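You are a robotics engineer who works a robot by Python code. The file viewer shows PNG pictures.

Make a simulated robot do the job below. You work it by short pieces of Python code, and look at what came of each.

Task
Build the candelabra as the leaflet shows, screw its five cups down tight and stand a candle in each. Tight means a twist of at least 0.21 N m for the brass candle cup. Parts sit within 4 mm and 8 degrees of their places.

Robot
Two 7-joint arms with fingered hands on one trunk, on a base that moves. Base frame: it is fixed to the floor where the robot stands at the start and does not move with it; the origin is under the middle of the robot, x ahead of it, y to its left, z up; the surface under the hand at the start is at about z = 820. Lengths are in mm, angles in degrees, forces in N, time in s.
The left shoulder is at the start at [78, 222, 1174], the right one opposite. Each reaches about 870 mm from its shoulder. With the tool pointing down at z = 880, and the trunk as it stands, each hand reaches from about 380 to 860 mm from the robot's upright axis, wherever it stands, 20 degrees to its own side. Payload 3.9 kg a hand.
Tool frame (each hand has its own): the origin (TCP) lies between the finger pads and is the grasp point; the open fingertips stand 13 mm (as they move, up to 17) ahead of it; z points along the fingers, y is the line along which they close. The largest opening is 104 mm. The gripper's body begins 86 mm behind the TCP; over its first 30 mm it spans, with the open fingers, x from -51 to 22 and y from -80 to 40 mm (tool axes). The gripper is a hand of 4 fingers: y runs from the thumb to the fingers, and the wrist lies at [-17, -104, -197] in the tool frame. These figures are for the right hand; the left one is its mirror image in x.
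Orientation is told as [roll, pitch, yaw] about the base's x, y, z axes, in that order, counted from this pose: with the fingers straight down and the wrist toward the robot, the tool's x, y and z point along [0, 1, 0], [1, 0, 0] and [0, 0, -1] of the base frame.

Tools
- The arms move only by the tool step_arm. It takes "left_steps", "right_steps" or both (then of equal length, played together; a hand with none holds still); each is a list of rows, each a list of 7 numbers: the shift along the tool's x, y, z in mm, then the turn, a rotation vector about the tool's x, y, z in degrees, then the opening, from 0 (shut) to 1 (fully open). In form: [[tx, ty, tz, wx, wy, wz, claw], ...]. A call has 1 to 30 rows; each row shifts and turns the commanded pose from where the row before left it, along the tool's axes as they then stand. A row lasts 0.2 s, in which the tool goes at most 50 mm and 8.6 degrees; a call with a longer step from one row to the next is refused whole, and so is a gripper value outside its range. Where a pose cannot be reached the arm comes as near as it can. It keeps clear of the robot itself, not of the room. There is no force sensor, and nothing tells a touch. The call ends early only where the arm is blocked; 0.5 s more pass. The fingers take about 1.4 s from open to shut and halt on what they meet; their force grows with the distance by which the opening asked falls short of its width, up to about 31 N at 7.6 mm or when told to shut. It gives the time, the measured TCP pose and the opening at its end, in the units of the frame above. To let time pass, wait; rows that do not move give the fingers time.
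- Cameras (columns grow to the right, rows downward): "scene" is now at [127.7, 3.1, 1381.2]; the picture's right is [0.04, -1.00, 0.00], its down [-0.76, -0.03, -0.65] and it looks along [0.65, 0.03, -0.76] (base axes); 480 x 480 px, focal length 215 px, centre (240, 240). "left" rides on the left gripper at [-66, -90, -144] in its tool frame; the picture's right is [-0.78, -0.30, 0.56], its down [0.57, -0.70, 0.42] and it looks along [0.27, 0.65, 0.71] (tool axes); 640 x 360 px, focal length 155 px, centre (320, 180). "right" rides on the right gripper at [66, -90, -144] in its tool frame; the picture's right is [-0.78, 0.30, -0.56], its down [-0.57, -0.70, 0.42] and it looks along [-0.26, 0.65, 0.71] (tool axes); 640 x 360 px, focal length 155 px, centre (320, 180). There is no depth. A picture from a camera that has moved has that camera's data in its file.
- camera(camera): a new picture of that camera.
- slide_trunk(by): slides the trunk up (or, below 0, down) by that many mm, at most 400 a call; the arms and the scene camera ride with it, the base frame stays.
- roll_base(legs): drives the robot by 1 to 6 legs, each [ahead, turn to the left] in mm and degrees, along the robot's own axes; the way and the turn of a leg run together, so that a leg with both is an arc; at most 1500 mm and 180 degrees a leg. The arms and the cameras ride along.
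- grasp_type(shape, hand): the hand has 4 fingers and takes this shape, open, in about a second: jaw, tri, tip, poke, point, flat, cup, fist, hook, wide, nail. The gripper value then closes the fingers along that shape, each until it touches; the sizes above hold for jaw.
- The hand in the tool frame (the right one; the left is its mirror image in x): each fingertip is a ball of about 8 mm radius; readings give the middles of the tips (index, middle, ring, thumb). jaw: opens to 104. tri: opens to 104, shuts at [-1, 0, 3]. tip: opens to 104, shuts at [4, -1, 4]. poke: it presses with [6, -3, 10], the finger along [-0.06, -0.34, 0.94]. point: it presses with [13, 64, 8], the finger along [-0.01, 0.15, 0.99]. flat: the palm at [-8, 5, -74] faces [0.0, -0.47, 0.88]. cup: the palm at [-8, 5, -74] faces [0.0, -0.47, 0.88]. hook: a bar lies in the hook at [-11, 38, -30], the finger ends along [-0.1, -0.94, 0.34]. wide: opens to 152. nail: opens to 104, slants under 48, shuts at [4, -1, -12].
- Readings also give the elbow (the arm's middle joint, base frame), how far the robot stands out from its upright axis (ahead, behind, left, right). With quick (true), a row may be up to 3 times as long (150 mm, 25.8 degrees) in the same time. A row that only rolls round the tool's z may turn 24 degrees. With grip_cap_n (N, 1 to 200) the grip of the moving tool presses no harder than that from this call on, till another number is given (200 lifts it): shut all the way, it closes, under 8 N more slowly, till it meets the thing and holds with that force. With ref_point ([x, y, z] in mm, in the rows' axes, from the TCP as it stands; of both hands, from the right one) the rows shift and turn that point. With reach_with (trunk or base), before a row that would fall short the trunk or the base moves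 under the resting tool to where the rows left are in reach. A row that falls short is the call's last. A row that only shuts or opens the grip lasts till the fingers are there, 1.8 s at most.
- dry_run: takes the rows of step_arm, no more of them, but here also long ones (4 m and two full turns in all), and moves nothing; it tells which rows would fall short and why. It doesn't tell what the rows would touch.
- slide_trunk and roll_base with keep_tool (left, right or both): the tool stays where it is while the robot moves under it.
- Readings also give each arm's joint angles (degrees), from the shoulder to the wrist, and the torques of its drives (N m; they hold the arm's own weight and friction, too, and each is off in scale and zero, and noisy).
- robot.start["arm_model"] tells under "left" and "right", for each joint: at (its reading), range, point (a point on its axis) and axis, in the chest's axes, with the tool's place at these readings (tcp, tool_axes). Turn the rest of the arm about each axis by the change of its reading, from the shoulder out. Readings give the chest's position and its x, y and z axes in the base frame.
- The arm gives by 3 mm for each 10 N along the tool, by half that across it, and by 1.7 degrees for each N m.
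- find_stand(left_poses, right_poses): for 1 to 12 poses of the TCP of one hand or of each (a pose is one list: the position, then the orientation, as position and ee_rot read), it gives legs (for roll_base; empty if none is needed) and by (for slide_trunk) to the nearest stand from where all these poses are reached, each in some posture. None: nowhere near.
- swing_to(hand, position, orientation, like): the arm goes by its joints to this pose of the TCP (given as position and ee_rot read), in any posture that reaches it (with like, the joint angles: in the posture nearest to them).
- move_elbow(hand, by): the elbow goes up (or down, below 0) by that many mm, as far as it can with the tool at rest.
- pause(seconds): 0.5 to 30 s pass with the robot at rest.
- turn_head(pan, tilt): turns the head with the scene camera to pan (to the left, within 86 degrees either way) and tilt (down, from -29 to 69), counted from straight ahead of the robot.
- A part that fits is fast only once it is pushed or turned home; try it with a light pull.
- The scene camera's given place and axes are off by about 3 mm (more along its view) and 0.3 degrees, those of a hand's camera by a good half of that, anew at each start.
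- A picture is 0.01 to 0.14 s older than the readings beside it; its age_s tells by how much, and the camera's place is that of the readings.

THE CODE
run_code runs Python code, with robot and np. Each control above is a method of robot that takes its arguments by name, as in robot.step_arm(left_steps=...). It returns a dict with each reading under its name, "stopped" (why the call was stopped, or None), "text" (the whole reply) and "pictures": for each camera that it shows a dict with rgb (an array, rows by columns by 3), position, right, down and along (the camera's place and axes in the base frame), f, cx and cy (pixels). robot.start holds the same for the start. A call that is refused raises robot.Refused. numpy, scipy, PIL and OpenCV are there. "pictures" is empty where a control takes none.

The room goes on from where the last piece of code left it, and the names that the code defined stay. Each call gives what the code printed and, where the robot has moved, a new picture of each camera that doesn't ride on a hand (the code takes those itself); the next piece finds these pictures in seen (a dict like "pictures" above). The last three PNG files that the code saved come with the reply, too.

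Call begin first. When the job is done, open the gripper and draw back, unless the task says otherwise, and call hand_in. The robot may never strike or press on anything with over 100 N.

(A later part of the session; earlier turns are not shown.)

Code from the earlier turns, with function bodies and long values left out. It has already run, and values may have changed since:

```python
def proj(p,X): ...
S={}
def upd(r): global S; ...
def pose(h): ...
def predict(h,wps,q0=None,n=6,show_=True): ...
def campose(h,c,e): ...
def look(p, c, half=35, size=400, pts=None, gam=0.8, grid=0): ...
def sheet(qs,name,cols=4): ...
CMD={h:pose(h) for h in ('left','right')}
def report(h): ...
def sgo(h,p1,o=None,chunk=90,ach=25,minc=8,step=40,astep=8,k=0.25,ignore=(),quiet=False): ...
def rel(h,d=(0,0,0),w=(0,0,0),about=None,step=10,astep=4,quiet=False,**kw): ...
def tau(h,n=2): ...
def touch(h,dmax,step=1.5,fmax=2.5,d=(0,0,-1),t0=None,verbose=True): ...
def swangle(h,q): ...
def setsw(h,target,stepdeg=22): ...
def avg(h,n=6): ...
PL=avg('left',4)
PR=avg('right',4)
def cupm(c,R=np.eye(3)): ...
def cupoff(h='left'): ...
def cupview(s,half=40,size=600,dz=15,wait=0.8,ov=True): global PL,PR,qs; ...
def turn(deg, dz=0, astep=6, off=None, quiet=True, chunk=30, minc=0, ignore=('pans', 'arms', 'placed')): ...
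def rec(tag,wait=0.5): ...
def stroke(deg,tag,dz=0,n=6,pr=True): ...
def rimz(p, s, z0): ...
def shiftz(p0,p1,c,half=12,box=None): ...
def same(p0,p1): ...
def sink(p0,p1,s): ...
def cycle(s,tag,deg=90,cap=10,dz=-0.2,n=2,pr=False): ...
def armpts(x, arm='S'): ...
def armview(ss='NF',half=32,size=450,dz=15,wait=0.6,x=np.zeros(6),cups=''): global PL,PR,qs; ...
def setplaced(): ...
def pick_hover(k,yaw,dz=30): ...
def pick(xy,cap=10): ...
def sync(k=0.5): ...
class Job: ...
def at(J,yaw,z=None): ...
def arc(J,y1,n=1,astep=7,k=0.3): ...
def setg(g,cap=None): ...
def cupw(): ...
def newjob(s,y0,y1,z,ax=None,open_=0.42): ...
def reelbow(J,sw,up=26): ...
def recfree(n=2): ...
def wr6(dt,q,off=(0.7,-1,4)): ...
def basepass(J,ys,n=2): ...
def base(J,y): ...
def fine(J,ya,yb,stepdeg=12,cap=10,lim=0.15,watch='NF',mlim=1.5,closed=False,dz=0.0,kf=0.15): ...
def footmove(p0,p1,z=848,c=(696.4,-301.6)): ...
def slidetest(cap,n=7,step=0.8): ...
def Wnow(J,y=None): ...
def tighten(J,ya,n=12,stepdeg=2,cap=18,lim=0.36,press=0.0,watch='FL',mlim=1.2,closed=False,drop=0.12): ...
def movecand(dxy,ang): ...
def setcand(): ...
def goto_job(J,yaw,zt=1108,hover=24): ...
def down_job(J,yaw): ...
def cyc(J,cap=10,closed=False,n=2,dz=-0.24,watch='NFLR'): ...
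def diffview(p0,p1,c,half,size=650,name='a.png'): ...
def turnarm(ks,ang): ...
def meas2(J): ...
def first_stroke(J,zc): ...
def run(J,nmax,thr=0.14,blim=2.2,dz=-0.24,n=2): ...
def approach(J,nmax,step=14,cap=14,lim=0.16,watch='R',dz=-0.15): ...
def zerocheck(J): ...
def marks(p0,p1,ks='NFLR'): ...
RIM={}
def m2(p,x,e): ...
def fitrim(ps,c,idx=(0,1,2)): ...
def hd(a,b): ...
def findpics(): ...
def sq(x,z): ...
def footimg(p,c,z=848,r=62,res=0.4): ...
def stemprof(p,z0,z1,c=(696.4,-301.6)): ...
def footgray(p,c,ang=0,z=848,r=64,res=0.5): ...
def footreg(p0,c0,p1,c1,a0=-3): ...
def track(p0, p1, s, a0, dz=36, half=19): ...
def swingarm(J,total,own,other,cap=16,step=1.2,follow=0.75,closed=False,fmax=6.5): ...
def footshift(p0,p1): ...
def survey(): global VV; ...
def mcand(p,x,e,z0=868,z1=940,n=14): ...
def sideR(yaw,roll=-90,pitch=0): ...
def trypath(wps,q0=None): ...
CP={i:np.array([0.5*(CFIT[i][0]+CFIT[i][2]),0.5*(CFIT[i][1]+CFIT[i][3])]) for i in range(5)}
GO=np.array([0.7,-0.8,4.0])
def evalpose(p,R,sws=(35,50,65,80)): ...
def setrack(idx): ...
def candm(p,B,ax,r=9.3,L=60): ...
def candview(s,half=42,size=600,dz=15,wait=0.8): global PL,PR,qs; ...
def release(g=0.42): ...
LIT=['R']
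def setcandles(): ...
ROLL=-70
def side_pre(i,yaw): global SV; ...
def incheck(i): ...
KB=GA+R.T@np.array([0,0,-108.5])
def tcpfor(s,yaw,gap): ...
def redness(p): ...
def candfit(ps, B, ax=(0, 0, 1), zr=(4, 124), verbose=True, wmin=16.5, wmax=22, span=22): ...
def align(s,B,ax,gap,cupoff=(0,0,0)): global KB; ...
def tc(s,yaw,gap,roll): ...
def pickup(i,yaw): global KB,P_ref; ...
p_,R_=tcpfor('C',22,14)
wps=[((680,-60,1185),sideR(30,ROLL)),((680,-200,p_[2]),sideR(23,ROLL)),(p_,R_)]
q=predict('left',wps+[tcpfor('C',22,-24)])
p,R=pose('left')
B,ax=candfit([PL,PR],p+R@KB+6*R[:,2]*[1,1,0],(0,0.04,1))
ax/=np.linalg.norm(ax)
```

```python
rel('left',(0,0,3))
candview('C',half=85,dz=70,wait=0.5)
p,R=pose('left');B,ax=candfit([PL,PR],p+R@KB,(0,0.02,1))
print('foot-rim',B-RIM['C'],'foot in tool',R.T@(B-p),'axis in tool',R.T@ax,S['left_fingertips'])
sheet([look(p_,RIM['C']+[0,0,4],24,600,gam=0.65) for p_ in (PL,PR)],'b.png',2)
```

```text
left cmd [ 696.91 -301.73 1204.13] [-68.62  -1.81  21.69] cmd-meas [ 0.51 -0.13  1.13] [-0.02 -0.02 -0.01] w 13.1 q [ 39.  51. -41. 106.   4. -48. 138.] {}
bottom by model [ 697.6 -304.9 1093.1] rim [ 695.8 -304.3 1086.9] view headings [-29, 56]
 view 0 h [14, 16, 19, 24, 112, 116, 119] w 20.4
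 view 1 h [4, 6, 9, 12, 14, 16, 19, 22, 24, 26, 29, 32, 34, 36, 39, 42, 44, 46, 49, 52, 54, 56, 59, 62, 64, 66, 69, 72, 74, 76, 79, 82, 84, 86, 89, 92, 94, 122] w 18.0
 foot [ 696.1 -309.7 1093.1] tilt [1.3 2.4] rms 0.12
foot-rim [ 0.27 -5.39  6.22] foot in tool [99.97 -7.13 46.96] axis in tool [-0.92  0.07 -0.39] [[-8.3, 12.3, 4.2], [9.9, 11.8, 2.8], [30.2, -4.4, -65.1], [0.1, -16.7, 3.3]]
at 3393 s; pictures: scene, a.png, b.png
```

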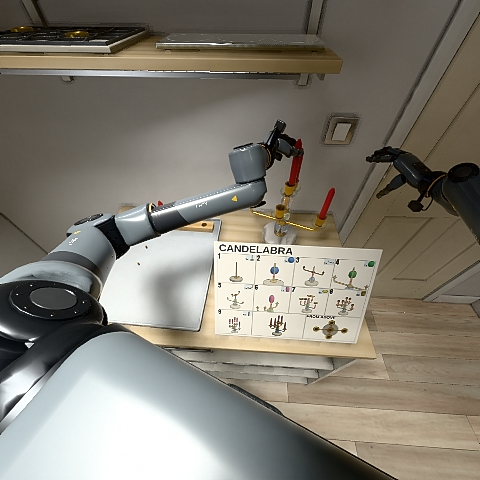

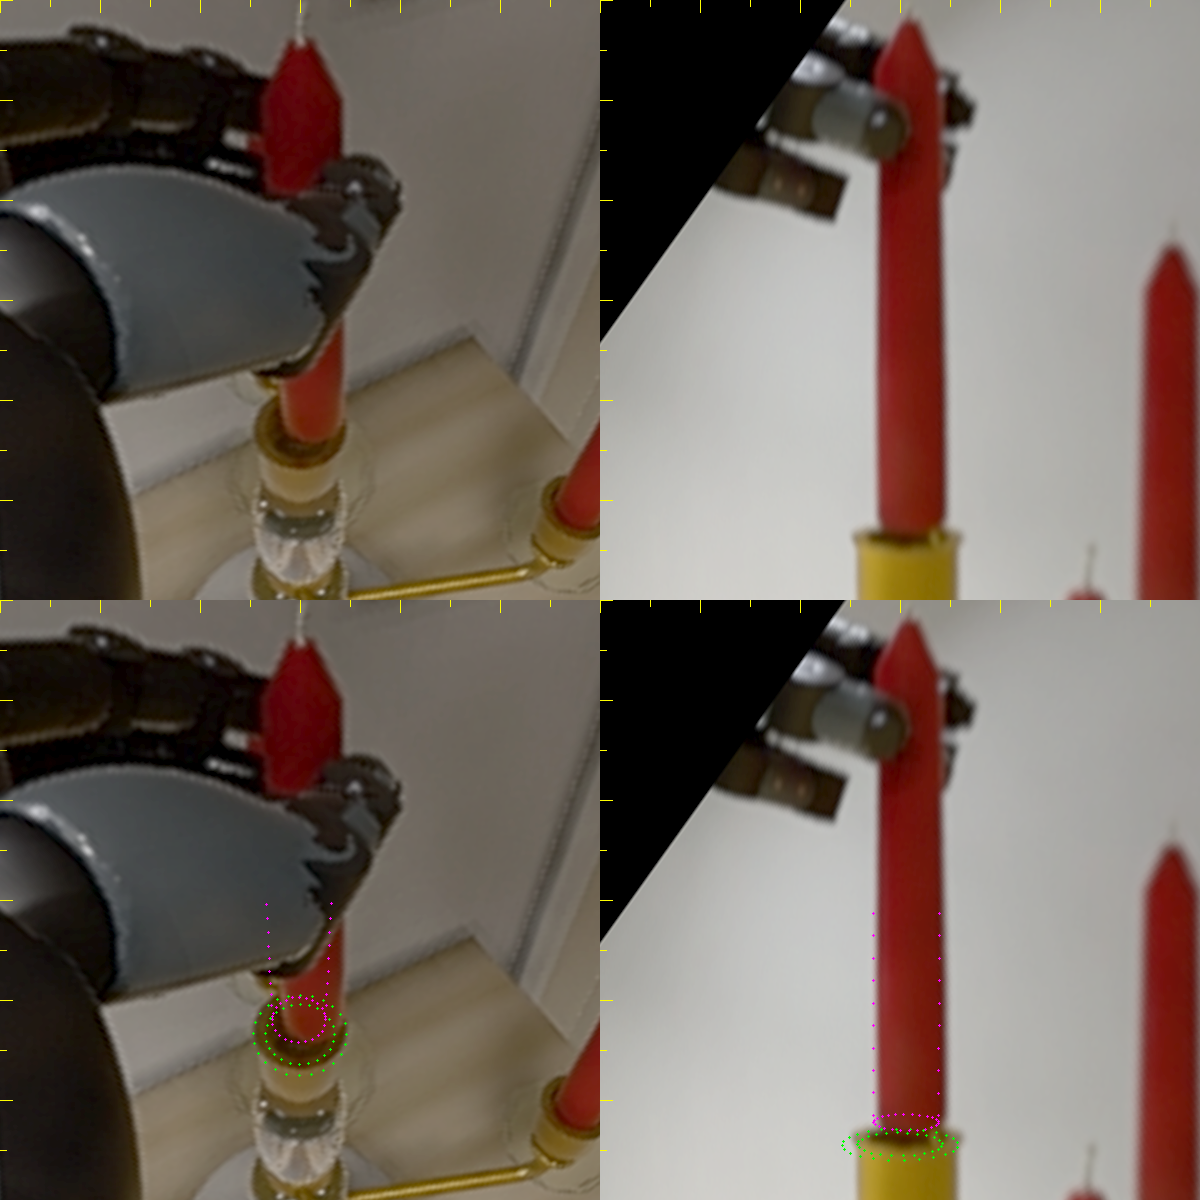

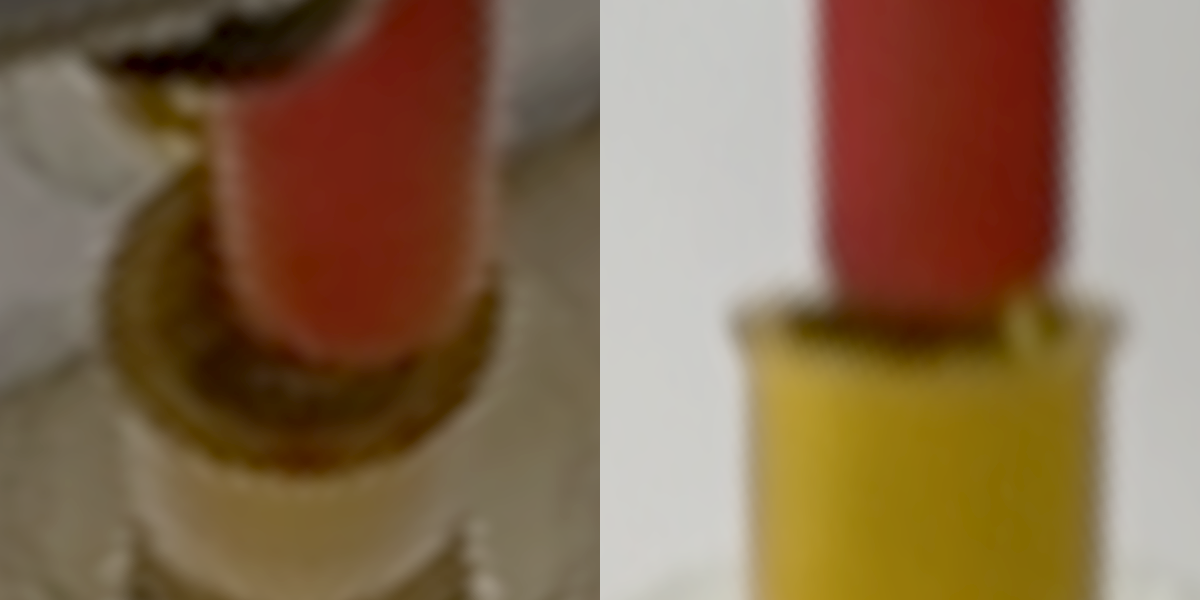

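```python
ax=np.array([np.radians(0.9),np.radians(1.9),1]);ax/=np.linalg.norm(ax)
align('C',B,ax,5.5,cupoff=(1.4,-1.2,0))
t0=tau('left',1)
candview('C',half=24,dz=4,wait=0.5)
```

```text
left cmd [ 695.95 -301.32 1202.87] [-67.22  -3.32  21.66] cmd-meas [0.35 0.38 0.17] [ 0.08  0.01 -0.03] w 13.2 q [ 39.  51. -42. 106.   4. -49. 137.] {}
bottom by model [ 696.7 -306.3 1092.2] rim [ 695.8 -304.3 1086.9] view headings [-27, 56]
at 3395 s; pictures: scene, a.png
```

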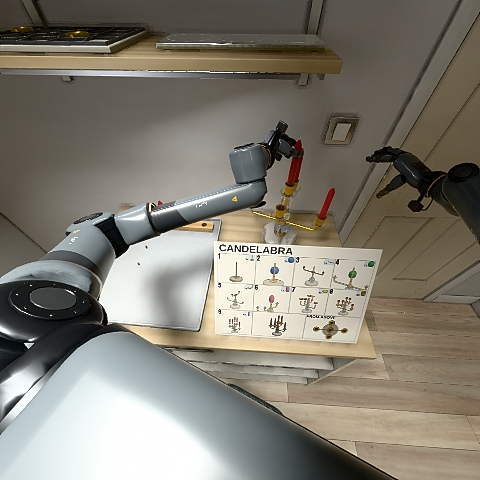

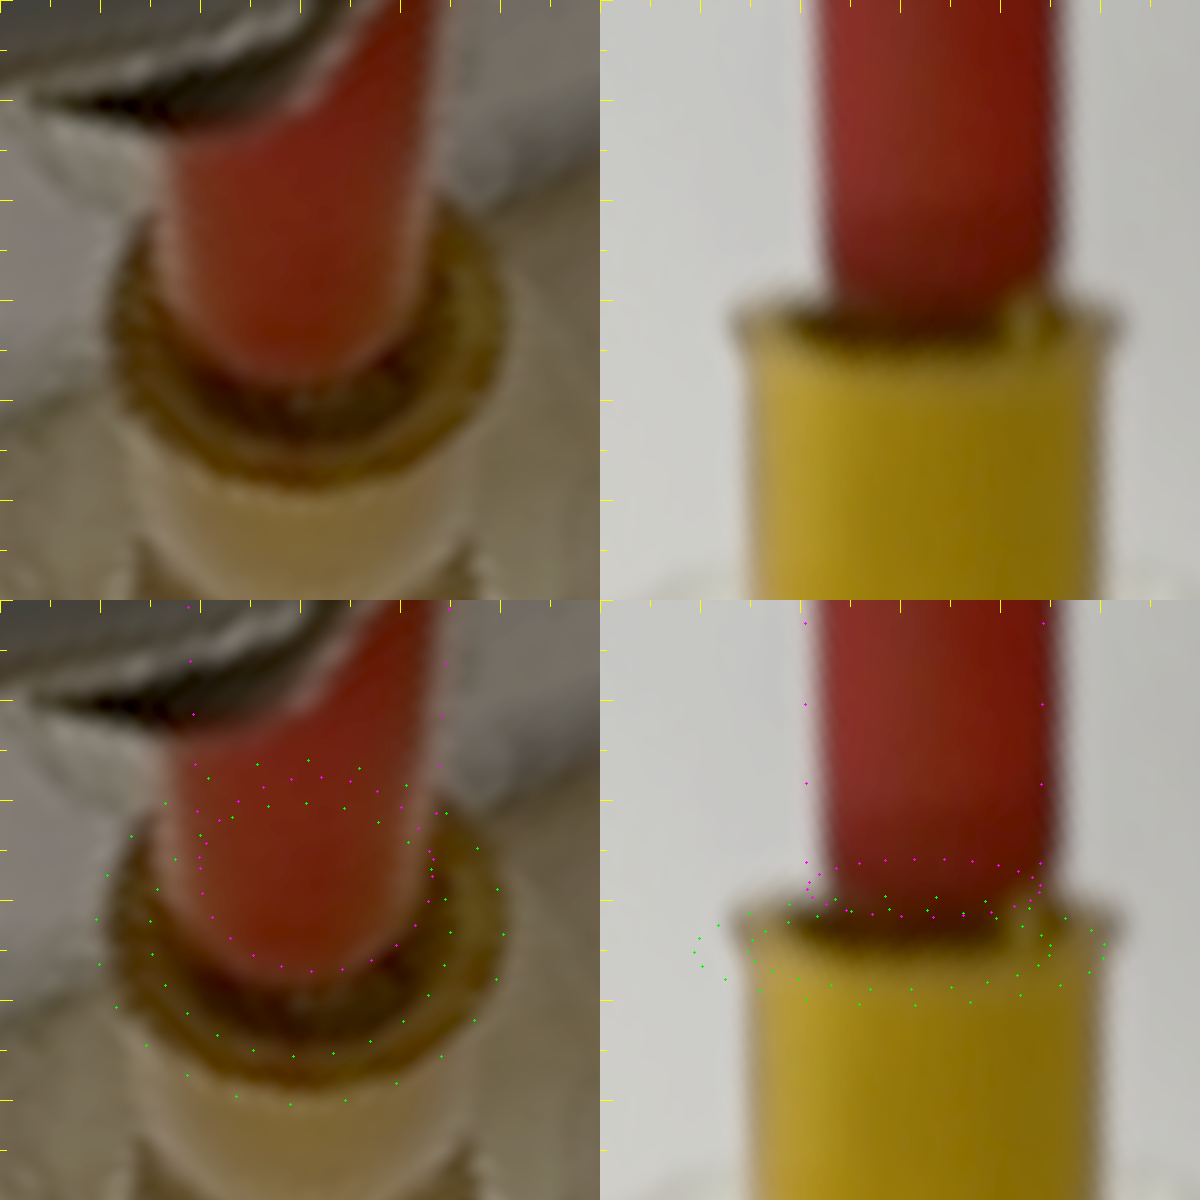

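```python
rel('left',(-1.7,-0.4,0),quiet=True)
hit,t0=touch('left',7.5,1.5,1.4,t0=t0)
print(hit)
candview('C',half=24,dz=4,wait=0.5)
```

```text
z 1201.4 1201.2 F [-1.56  1.34  0.15]
  z 1199.9 1198.7 F [-1.18  1.19  0.41]
  z 1198.4 1197.1 F [-0.84  1.28  0.54]
  z 1196.9 1197.5 F [-0.76  1.12  0.35]
  z 1195.4 1194.5 F [-0.48  0.99  0.25]
False
bottom by model [ 695.1 -305.7 1083.9] rim [ 695.8 -304.3 1086.9] view headings [-27, 56]
at 3404 s; pictures: scene, a.png
```

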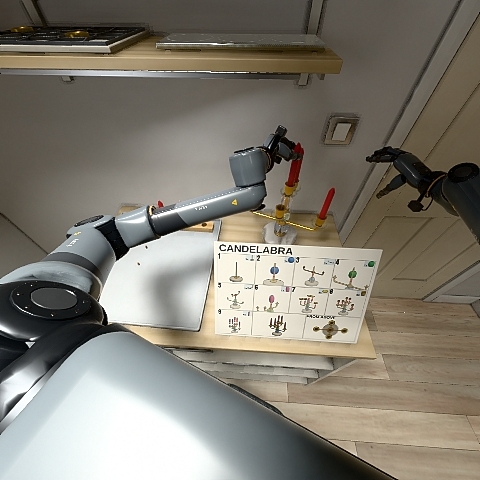

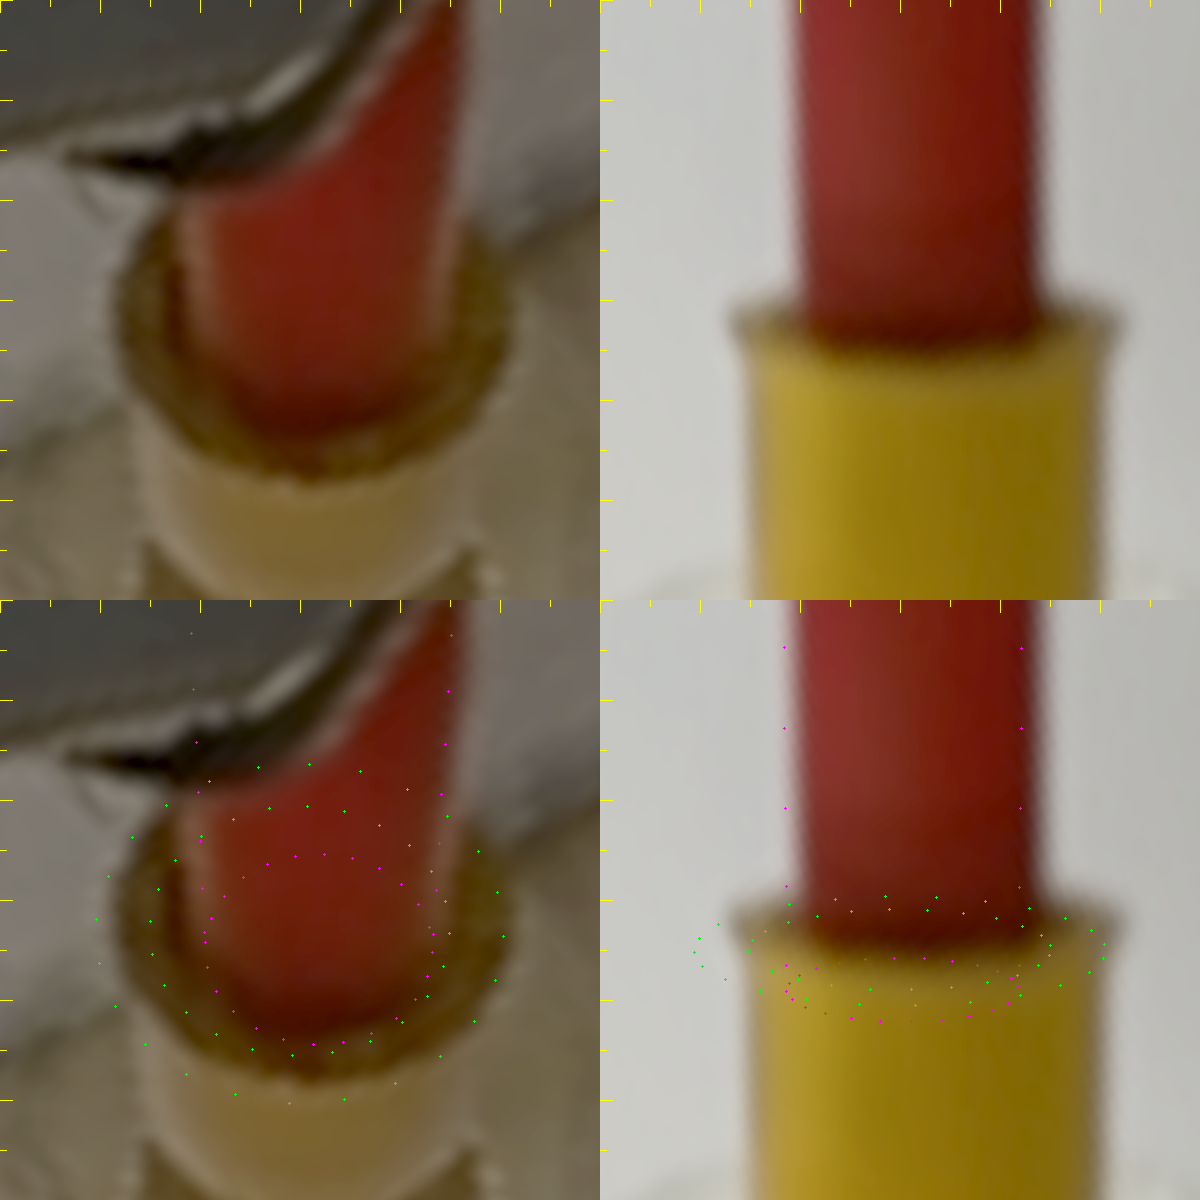

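```python
p,R=CMD['left'];predict('left',[(p-[0,0,20],R)])
hit,t0=touch('left',12.5,2.5,1.5,t0=t0)
if not hit: hit,t0=touch('left',8,1.0,1.3,t0=t0)
print(hit);report('left')
candview('C',half=90,dz=50,wait=0.5)
```

```text
[ 694.25 -301.72 1175.37] True [ 36.  49. -42. 105.  -1. -47. 139.] {'leaf': (31, 1), 'candles': (53, 6)}
  z 1192.9 1191.7 F [-0.66  0.98  0.25]
  z 1190.4 1189.6 F [-0.06  0.12  0.12]
  z 1187.9 1186.9 F [-0.94  1.08  0.5 ]
  z 1185.4 1184.9 F [-0.49  0.89  0.34]
  z 1182.9 1182.0 F [-0.01  0.8   0.41]
  z 1181.9 1181.1 F [-0.57  1.1   0.35]
  z 1180.9 1181.2 F [-0.17  0.75  0.27]
  z 1179.9 1179.5 F [0.32 0.5  0.28]
  z 1178.9 1179.5 F [-0.43  1.01  0.27]
  z 1177.9 1177.3 F [0.53 0.46 1.24]
  z 1176.9 1177.0 F [0.21 0.82 3.5 ]
True
left cmd [ 694.25 -301.72 1176.87] [-67.22  -3.32  21.66] cmd-meas [-1.45 -1.02 -0.13] [ 0.05  0.1  -0.13] w 13.3 q [ 37.  50. -43. 105.  -0. -47. 139.] {'leaf': (33, 1)}
bottom by model [ 696.9 -305.3 1066.4] rim [ 695.8 -304.3 1086.9] view headings [-27, 56]
at 3421 s; pictures: scene, a.png
```

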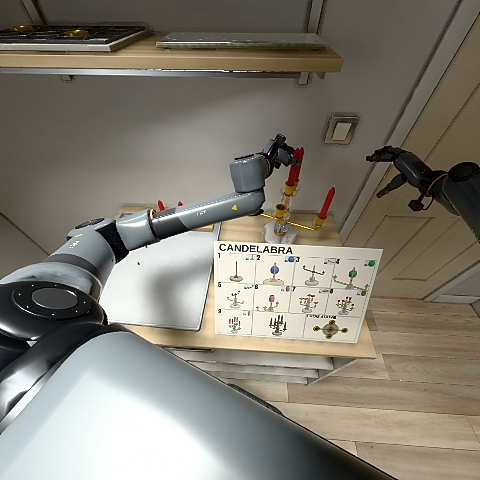

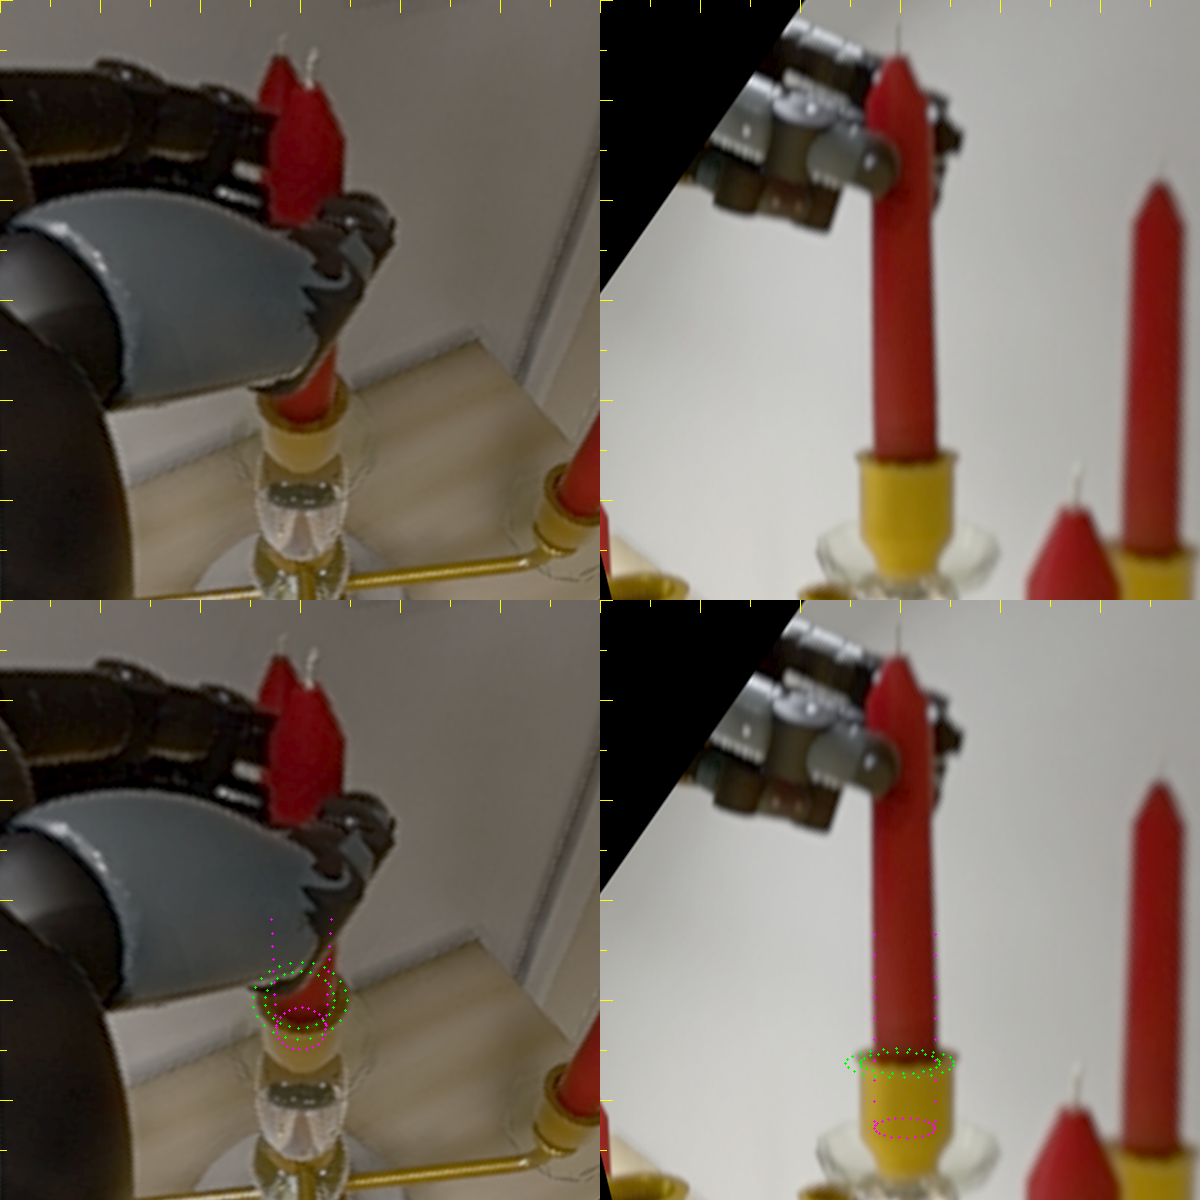

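```python
rel('left',(0,0,0.7),quiet=True)
rel('left',w=(-0.2,1.1,0),about=RIM['C']-[0,0,21],astep=0.6,quiet=True)
release(0.42)
pl0=avg('left',3)
R=CMD['left'][1];z=R[:,2].copy();z[2]*=0.5
rel('left',-60*z,step=8)
LIT.append('C');setcandles()
upd(robot.pause(seconds=0.5));pl=avg('left',4);pr=avg('right',4)
sheet([look(p_,RIM['C']+[0,0,50],90,600,[np.array([RIM['C']+[0,0,z] for z in (0,40,80,122)])],gam=0.7) for p_ in (pl0,pl,pr)],'a.png',3)
```

```text
43.3
left cmd [ 675.17 -250.34 1189.99] [-67.    -2.23  21.65] cmd-meas [ 0.17  0.56 -0.11] [-0.06  0.16 -0.05] w 43.0 q [ 30.  60. -38. 115.   4. -47. 140.] {}
at 3430 s; pictures: scene, a.png
```

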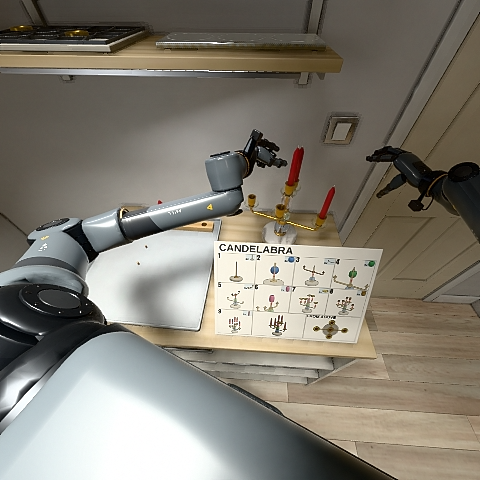

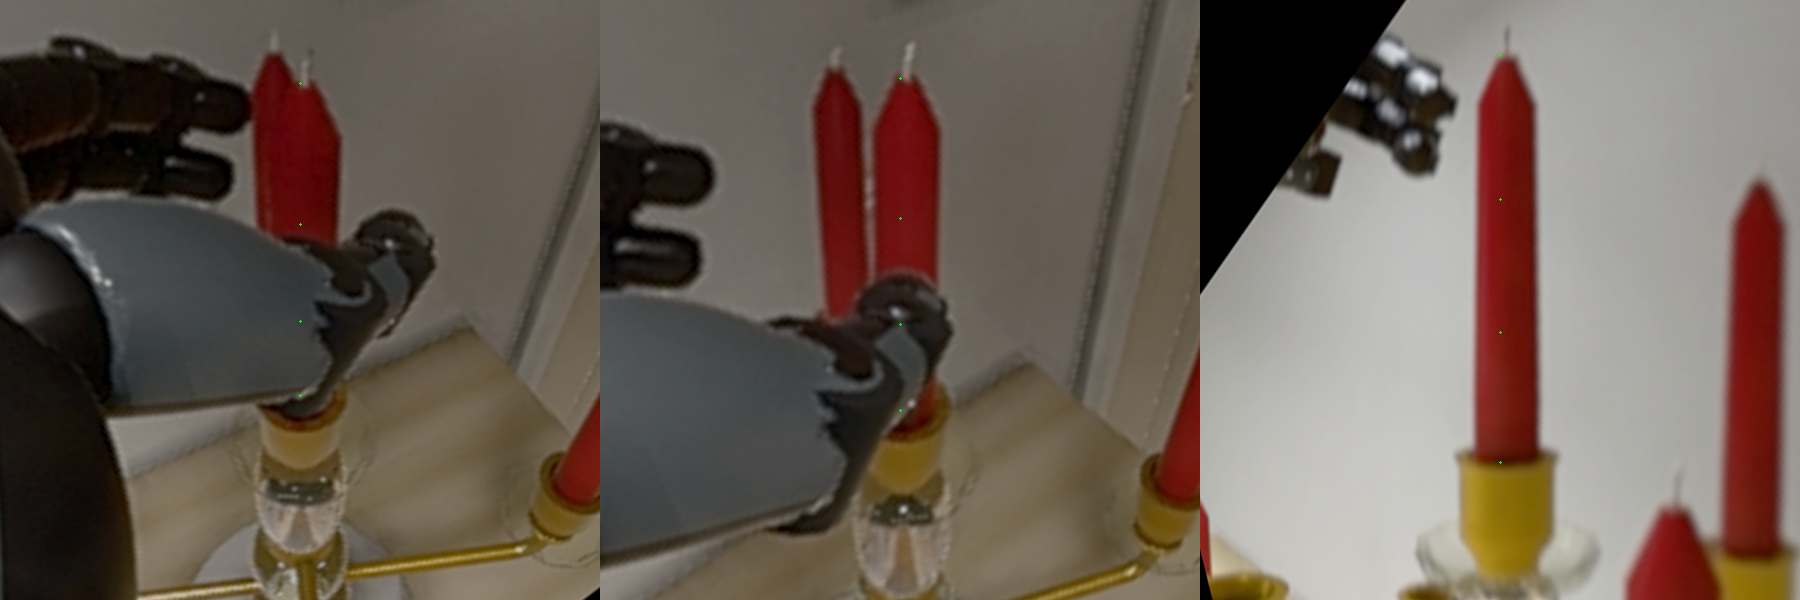

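```python
sgo('left',(670,-170,1190),sideR(23,ROLL),step=25,astep=4,quiet=True,minc=15)
sgo('left',(680,-60,1175),sideR(30,ROLL),step=30,astep=5,quiet=True,minc=15)
sgo('left',(640,150,1130),sideR(50,ROLL),step=30,astep=5)
def viewtest(c,e,pts):
    t,R=campose('right',c,e);p0,R0=pose('right');Q=R@R0.T
    pc=dict(pr);pc['position']=np.array(c,float)
    for k in ('right','down','along'): pc[k]=Q@pr[k]
    print(c,e,'tcp',t.round(0),proj(pc,pts).round(0).tolist());return t,R
pts=[RIM['N'],RIM['N']+[0,0,150],RIM['L'],RIM['L']+[0,0,150]]
for c,e in [((520,-560,1170),(0,-43,22)),((500,-590,1170),(0,-43,42)),((520,-600,1170),(0,-50,45)),((540,-620,1160),(0,-50,48)),((500,-600,1190),(0,-50,45))]:
    t,R=viewtest(c,e,pts);predict('right',[(t,R)])
```

```text
left cmd [ 639.85  149.95 1130.  ] [-69.98  -0.03  49.95] cmd-meas [0.45 0.15 0.  ] [-0.11 -0.01  0.15] w 43.0 q [-38.  56.  20. 119.  -3. -26. 144.] {}
(520, -560, 1170) (0, -43, 22) tcp [ 697. -560. 1126.] [[9.0, 90.0], [90.0, -62.0], [110.0, 130.0], [154.0, 58.0]]
   [ 696.81 -559.75 1126.06] True [ 58.  40. -39.  64. 108. -26. -47.] {}
(500, -590, 1170) (0, -43, 42) tcp [ 666. -529. 1126.] [[174.0, 143.0], [225.0, 65.0], [209.0, 165.0], [242.0, 118.0]]
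   [ 666.06 -529.29 1126.06] True [ 61.  34. -27.  49. 120. -55. -70.] {}
(520, -600, 1170) (0, -50, 45) tcp [ 686. -528. 1146.] [[151.0, 159.0], [209.0, 83.0], [193.0, 183.0], [229.0, 136.0]]
   [ 685.58 -527.76 1146.38] False [ 73.  19.  12.  21.  91. -72. -84.] {}
(540, -620, 1160) (0, -50, 48) tcp [ 702. -539. 1136.] [[151.0, 149.0], [209.0, 75.0], [196.0, 179.0], [231.0, 132.0]]
   [ 701.57 -539.19 1136.38] False [ 78.  23.  17.  11.  92. -74. -88.] {}
(500, -600, 1190) (0, -50, 45) tcp [ 666. -528. 1166.] [[159.0, 174.0], [214.0, 102.0], [197.0, 192.0], [231.0, 146.0]]
   [ 665.58 -527.76 1166.38] True [ 63.  32. -21.  45. 124. -60. -74.] {}
at 3437 s; pictures: scene
```

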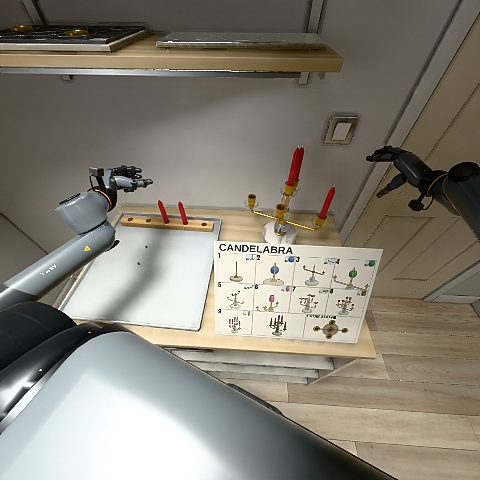

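```python
t,R=viewtest((468,-580,1165),(0,-43,31),pts);predict('right',[(t,R)])
sgo('right',t,R,step=15,astep=3,minc=40)
upd(robot.pause(seconds=0.6));pr=avg('right',4)
sheet([look(pr,RIM[s]+[0,0,40],80,600,[cupm(RIM[s])[0]],gam=0.7) for s in 'NL'],'b.png',2)
setrack([1]);R=sideR(58,ROLL);t=np.array([*CP[2],936])-R@GO
sgo('left',t-75*R[:,2]+[0,0,90],R,step=30,astep=5)
R,t=side_pre(2,58)
```

```text
(468, -580, 1165) (0, -43, 31) tcp [ 643. -552. 1121.] [[150.0, 128.0], [204.0, 43.0], [185.0, 149.0], [219.0, 99.0]]
   [ 642.59 -552.09 1121.06] True [ 50.  45. -32.  73. 115. -36. -55.] {}
right cmd [ 642.57 -552.27 1121.45] [ -0.07 -43.05  31.  ] cmd-meas [ 0.07  0.53 -1.15] [0.06 0.21 0.15] w 103.0 q [ 50.  45. -31.  73. 114. -36. -54.] {}
left cmd [ 665.13  213.77 1053.81] [-70.05   0.05  58.05] cmd-meas [-0.27  0.07 -0.39] [ 0.21  0.05 -0.15] w 43.0 q [-28.  44.  15. 104. -13. -21. 142.] {}
left cmd [681.54 203.7  957.1 ] [-69.84  -0.16  57.96] cmd-meas [-0.86  0.2  -0.4 ] [-0.33 -0.08  0.06] w 43.0 q [-16.  29.  14.  87. -26. -10. 138.] {}
at 3445 s; pictures: scene, b.png, a.png
```

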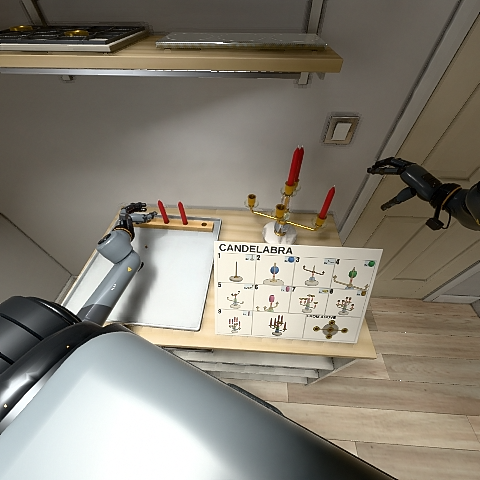

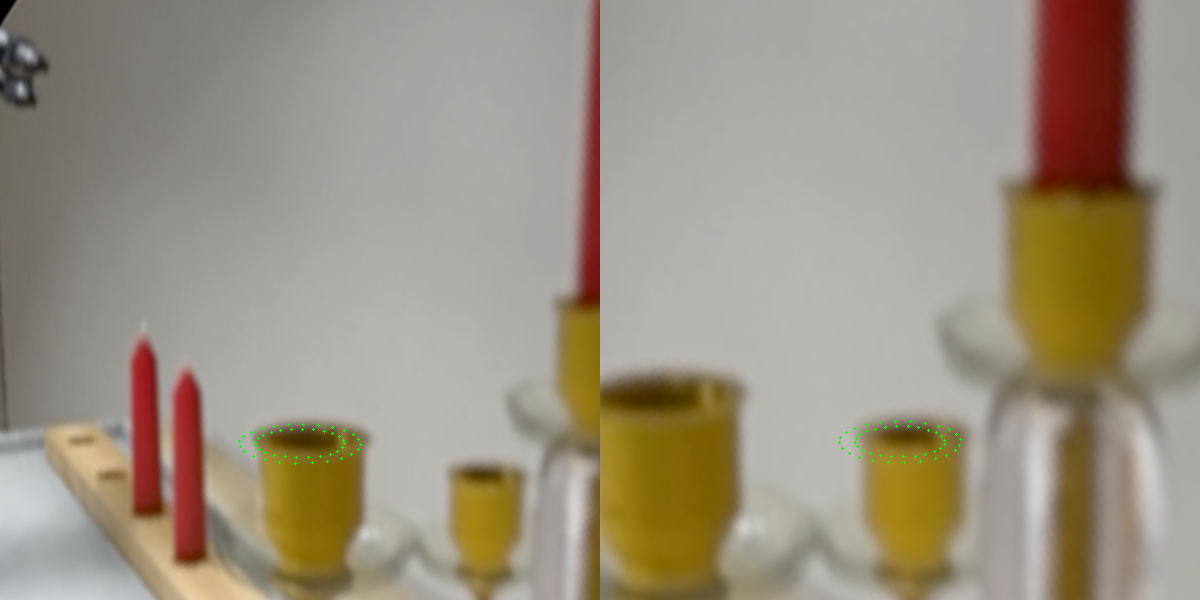

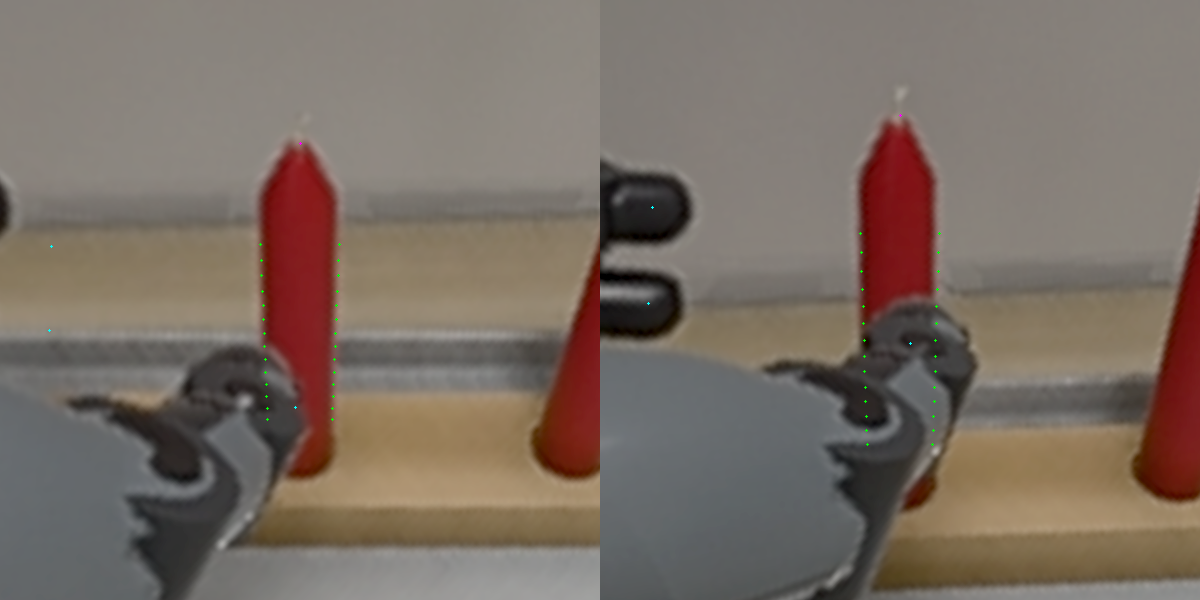

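```python
pickup(2,58)
q=predict('left',[((690,170,1070),sideR(54,ROLL)),((640,120,1140),sideR(46,ROLL)),((650,-60,1185),sideR(25,ROLL))])
for yaw in (0,5,10,15,20):
    print('yaw',yaw);p_,R_=tcpfor('N',yaw,14)
    q2=predict('left',[(p_-70*R_[:,2]*[1,1,0],R_),(p_,R_),tcpfor('N',yaw,-22)],q0=q);print(swangle('left',q2))
```

```text
left cmd [726.04 177.02 937.57] [-69.96  -0.    57.92] cmd-meas [-0.26  0.62  0.47] [-0.03 -0.05  0.12] w 43.0 q [ -6.  25.  15.  77. -28.  -8. 134.] {'rack': (39, 6)}
left w 15.6 [[-8.1, 13.0, 3.7], [11.2, 13.8, 4.5], [29.3, -7.1, -55.6], [0.2, -18.6, 2.9]]
left cmd [726.04 177.02 982.57] [-69.96  -0.    57.92] cmd-meas [ 1.54 -0.38 -0.63] [ 0.05 -0.1   0.12] w 13.0 q [-10.  34.  10.  85. -23. -16. 139.] {}
[[-8.1, 13.0, 3.7], [11.2, 13.8, 4.5], [30.2, -4.1, -65.0], [0.2, -18.6, 2.9]]
   [ 690.  170. 1070.] True [-23.  49.  11. 104. -10. -23. 142.] {'rack': (54, 6)}
   [ 640.  120. 1140.] True [-37.  58.  19. 121.  -0. -26. 143.] {}
   [ 650.  -60. 1185.] True [-17.  76.   1. 124.   8. -25. 145.] {}
yaw 0
   [ 621.76 -206.43 1175.81] True [ 18.  80. -34. 119.  18. -11. 136.] {}
   [ 621.76 -272.21 1175.81] True [ 30.  70. -42. 117.  17. -21. 134.] {'leaf': (59, 2), 'candles': (47, 6)}
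   [ 621.76 -272.21 1139.81] True [ 25.  65. -41. 114.  12. -19. 133.] {'leaf': (26, 2), 'placed': (57, 6), 'candles': (47, 6)}
72.5737025739899
yaw 5
   [ 615.78 -206.43 1175.81] True [ 13.  76. -28. 122.  13. -19. 139.] {}
   [ 621.51 -271.96 1175.81] True [ 26.  66. -38. 119.  12. -28. 136.] {'leaf': (53, 2), 'candles': (48, 6)}
   [ 621.51 -271.96 1139.81] True [ 22.  62. -38. 116.   7. -26. 136.] {'leaf': (18, 2), 'placed': (58, 6), 'candles': (48, 6)}
67.70213523653959
yaw 10
   [ 609.82 -206.95 1175.81] True [ 11.  73. -26. 125.   8. -28. 141.] {}
   [ 621.24 -271.73 1175.81] True [ 24.  62. -37. 120.   7. -36. 138.] {'leaf': (50, 2), 'candles': (48, 6)}
   [ 621.24 -271.73 1139.81] True [ 21.  58. -37. 117.   1. -33. 139.] {'leaf': (16, 2), 'placed': (59, 6), 'candles': (48, 6)}
63.86506643111026
yaw 15
   [ 603.92 -207.99 1175.81] True [  9.  69. -26. 128.   3. -36. 143.] {}
   [ 620.95 -271.53 1175.81] True [ 24.  59. -36. 121.   2. -43. 141.] {'leaf': (47, 2), 'candles': (49, 6)}
   [ 620.95 -271.53 1139.81] True [ 20.  55. -37. 118.  -4. -39. 142.] {'leaf': (16, 2), 'candles': (49, 6)}
60.885321995167125
yaw 20
   [ 598.14 -209.54 1175.81] True [ 10.  66. -27. 130.  -2. -44. 145.] {}
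   [ 620.64 -271.35 1175.81] True [ 24.  56. -37. 122.  -3. -50. 143.] {'leaf': (46, 2), 'candles': (49, 6)}
   [ 620.64 -271.35 1139.81] True [ 20.  53. -38. 119.  -9. -46. 145.] {'leaf': (19, 2), 'candles': (50, 6)}
58.566713445196946
at 3453 s; pictures: scene, a.png
```

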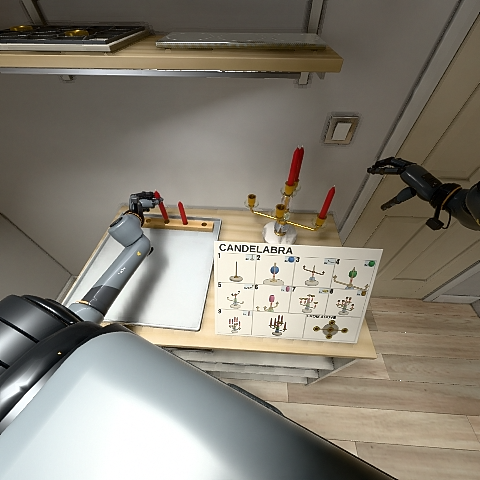

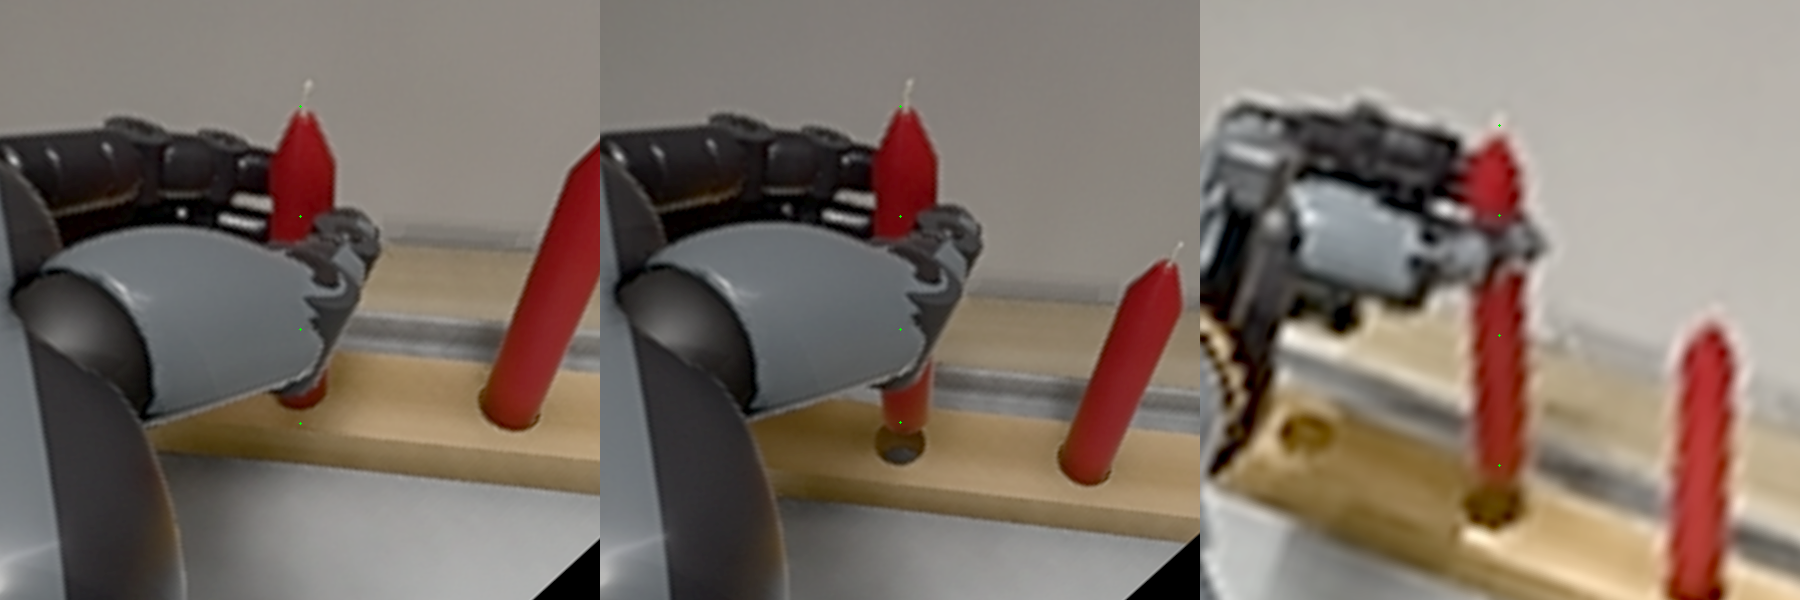

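```python
for w in [((690,170,1070),sideR(54,ROLL)),((640,120,1140),sideR(46,ROLL)),((650,-60,1185),sideR(25,ROLL))]: sgo('left',*w,step=18,astep=3,minc=15,quiet=True)
p_,R_=tcpfor('N',2,14)
sgo('left',p_-70*R_[:,2]*[1,1,0],R_,step=18,astep=3,minc=15)
print(swangle('left',S['left_joint angles']),S['left_fingertips'])
q2=predict('left',[(p_,R_),tcpfor('N',2,-22)]);print(swangle('left',q2))
print(robot.start['arm_model']['left']['range'])
```

```text
left cmd [ 619.08 -206.33 1175.73] [-70.05  -0.05   1.97] cmd-meas [ 0.88 -0.13  0.23] [0.14 0.16 0.08] w 14.2 q [ 16.  79. -32. 120.  14. -14. 140.] {}
82.11836949966403 [[-8.1, 13.0, 3.7], [11.2, 13.8, 4.5], [30.2, -4.1, -65.0], [-0.5, -17.3, 2.1]]
   [ 621.67 -272.11 1175.81] True [ 29.  69. -41. 117.  13. -23. 137.] {'leaf': (57, 2), 'candles': (47, 6)}
   [ 621.67 -272.11 1139.81] True [ 24.  64. -41. 114.   8. -21. 136.] {'leaf': (22, 2), 'placed': (58, 6), 'candles': (47, 6)}
71.18257496202696
[[-66.0, 170.0], [-23.0, 147.0], [-147.0, 147.0], [2.0, 144.0], [-164.0, 164.0], [-115.0, 115.0], [-172.0, 172.0]]
at 3464 s; pictures: scene
```

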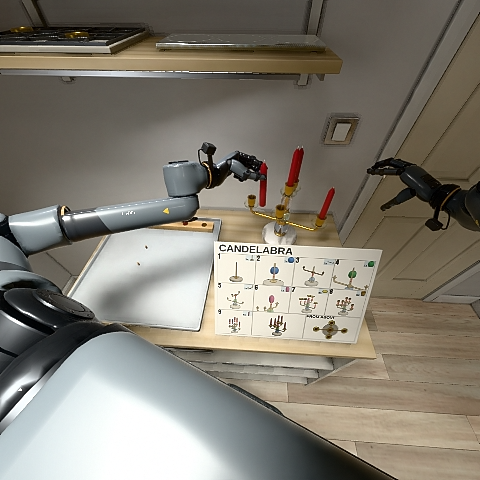

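```python
setsw('left',94);report('left')
q2=predict('left',[(p_,R_),tcpfor('N',2,-22)]);print(swangle('left',q2))
sgo('left',p_,R_,step=12,astep=3,k=0.4,minc=15)
predict('left',[tcpfor('N',2,-22)])
candview('N',half=90,dz=70,wait=0.5)
p,R=pose('left');B,ax=candfit([PL,PR],p+R@KB+4*R[:,2]*[1,1,0],(0,0.03,1))
print('foot-rim',B-RIM['N'],'foot in tool',R.T@(B-p),'axis in tool',R.T@ax,S['left_fingertips'])
sheet([look(p_,RIM['N']+[0,0,8],24,600,gam=0.65) for p_ in (PL,PR)],'b.png',2)
```

```text
swivel 87.7 [ 21.  83. -39. 117.  -4. -10. 160.]
left cmd [ 619.08 -206.33 1175.73] [-70.05  -0.05   1.97] cmd-meas [-0.82 -0.23  0.03] [ 0.04  0.15 -0.22] w 13.9 q [ 21.  83. -39. 117.  -4. -10. 160.] {}
   [ 621.67 -272.11 1175.81] True [ 37.  76. -52. 115.   1. -19. 156.] {'leaf': (57, 2), 'candles': (48, 6)}
   [ 621.67 -272.11 1139.81] True [ 31.  71. -50. 112.  -5. -17. 156.] {'leaf': (25, 2), 'placed': (59, 6), 'candles': (48, 6)}
79.93352325701292
left cmd [ 621.4  -272.26 1175.73] [-70.04  -0.08   2.08] cmd-meas [0.4  0.24 0.13] [ 0.06  0.12 -0.12] w 13.9 q [ 32.  72. -47. 116.   6. -21. 147.] {}
   [ 621.67 -272.11 1139.81] True [ 28.  68. -46. 113.   1. -19. 147.] {'leaf': (24, 2), 'placed': (59, 6), 'candles': (48, 6)}
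bottom by model [ 618.7 -276.1 1067.2] rim [ 618.8 -275.  1051.6] view headings [-51, 64]
 view 0 h [4, 6, 9, 12, 109, 112, 114, 116, 119, 122] w 19.6
 view 1 h [4, 6, 9, 12, 14, 16, 19, 22, 24, 26, 29, 32, 34, 36, 39, 42, 44, 46, 49, 52, 54, 56, 59, 62, 64, 66, 69, 72, 74, 76, 79, 82, 84, 106, 114] w 18.0
 foot [ 618.7 -285.2 1067.2] tilt [1.  3.3] rms 0.21
foot-rim [ -0.06 -10.22  15.59] foot in tool [99.48 -3.35 48.88] axis in tool [-0.92  0.02 -0.39] [[-8.2, 11.9, 4.3], [10.9, 12.1, 3.9], [30.2, -4.1, -65.0], [0.0, -18.1, 1.5]]
at 3473 s; pictures: scene, a.png, b.png
```

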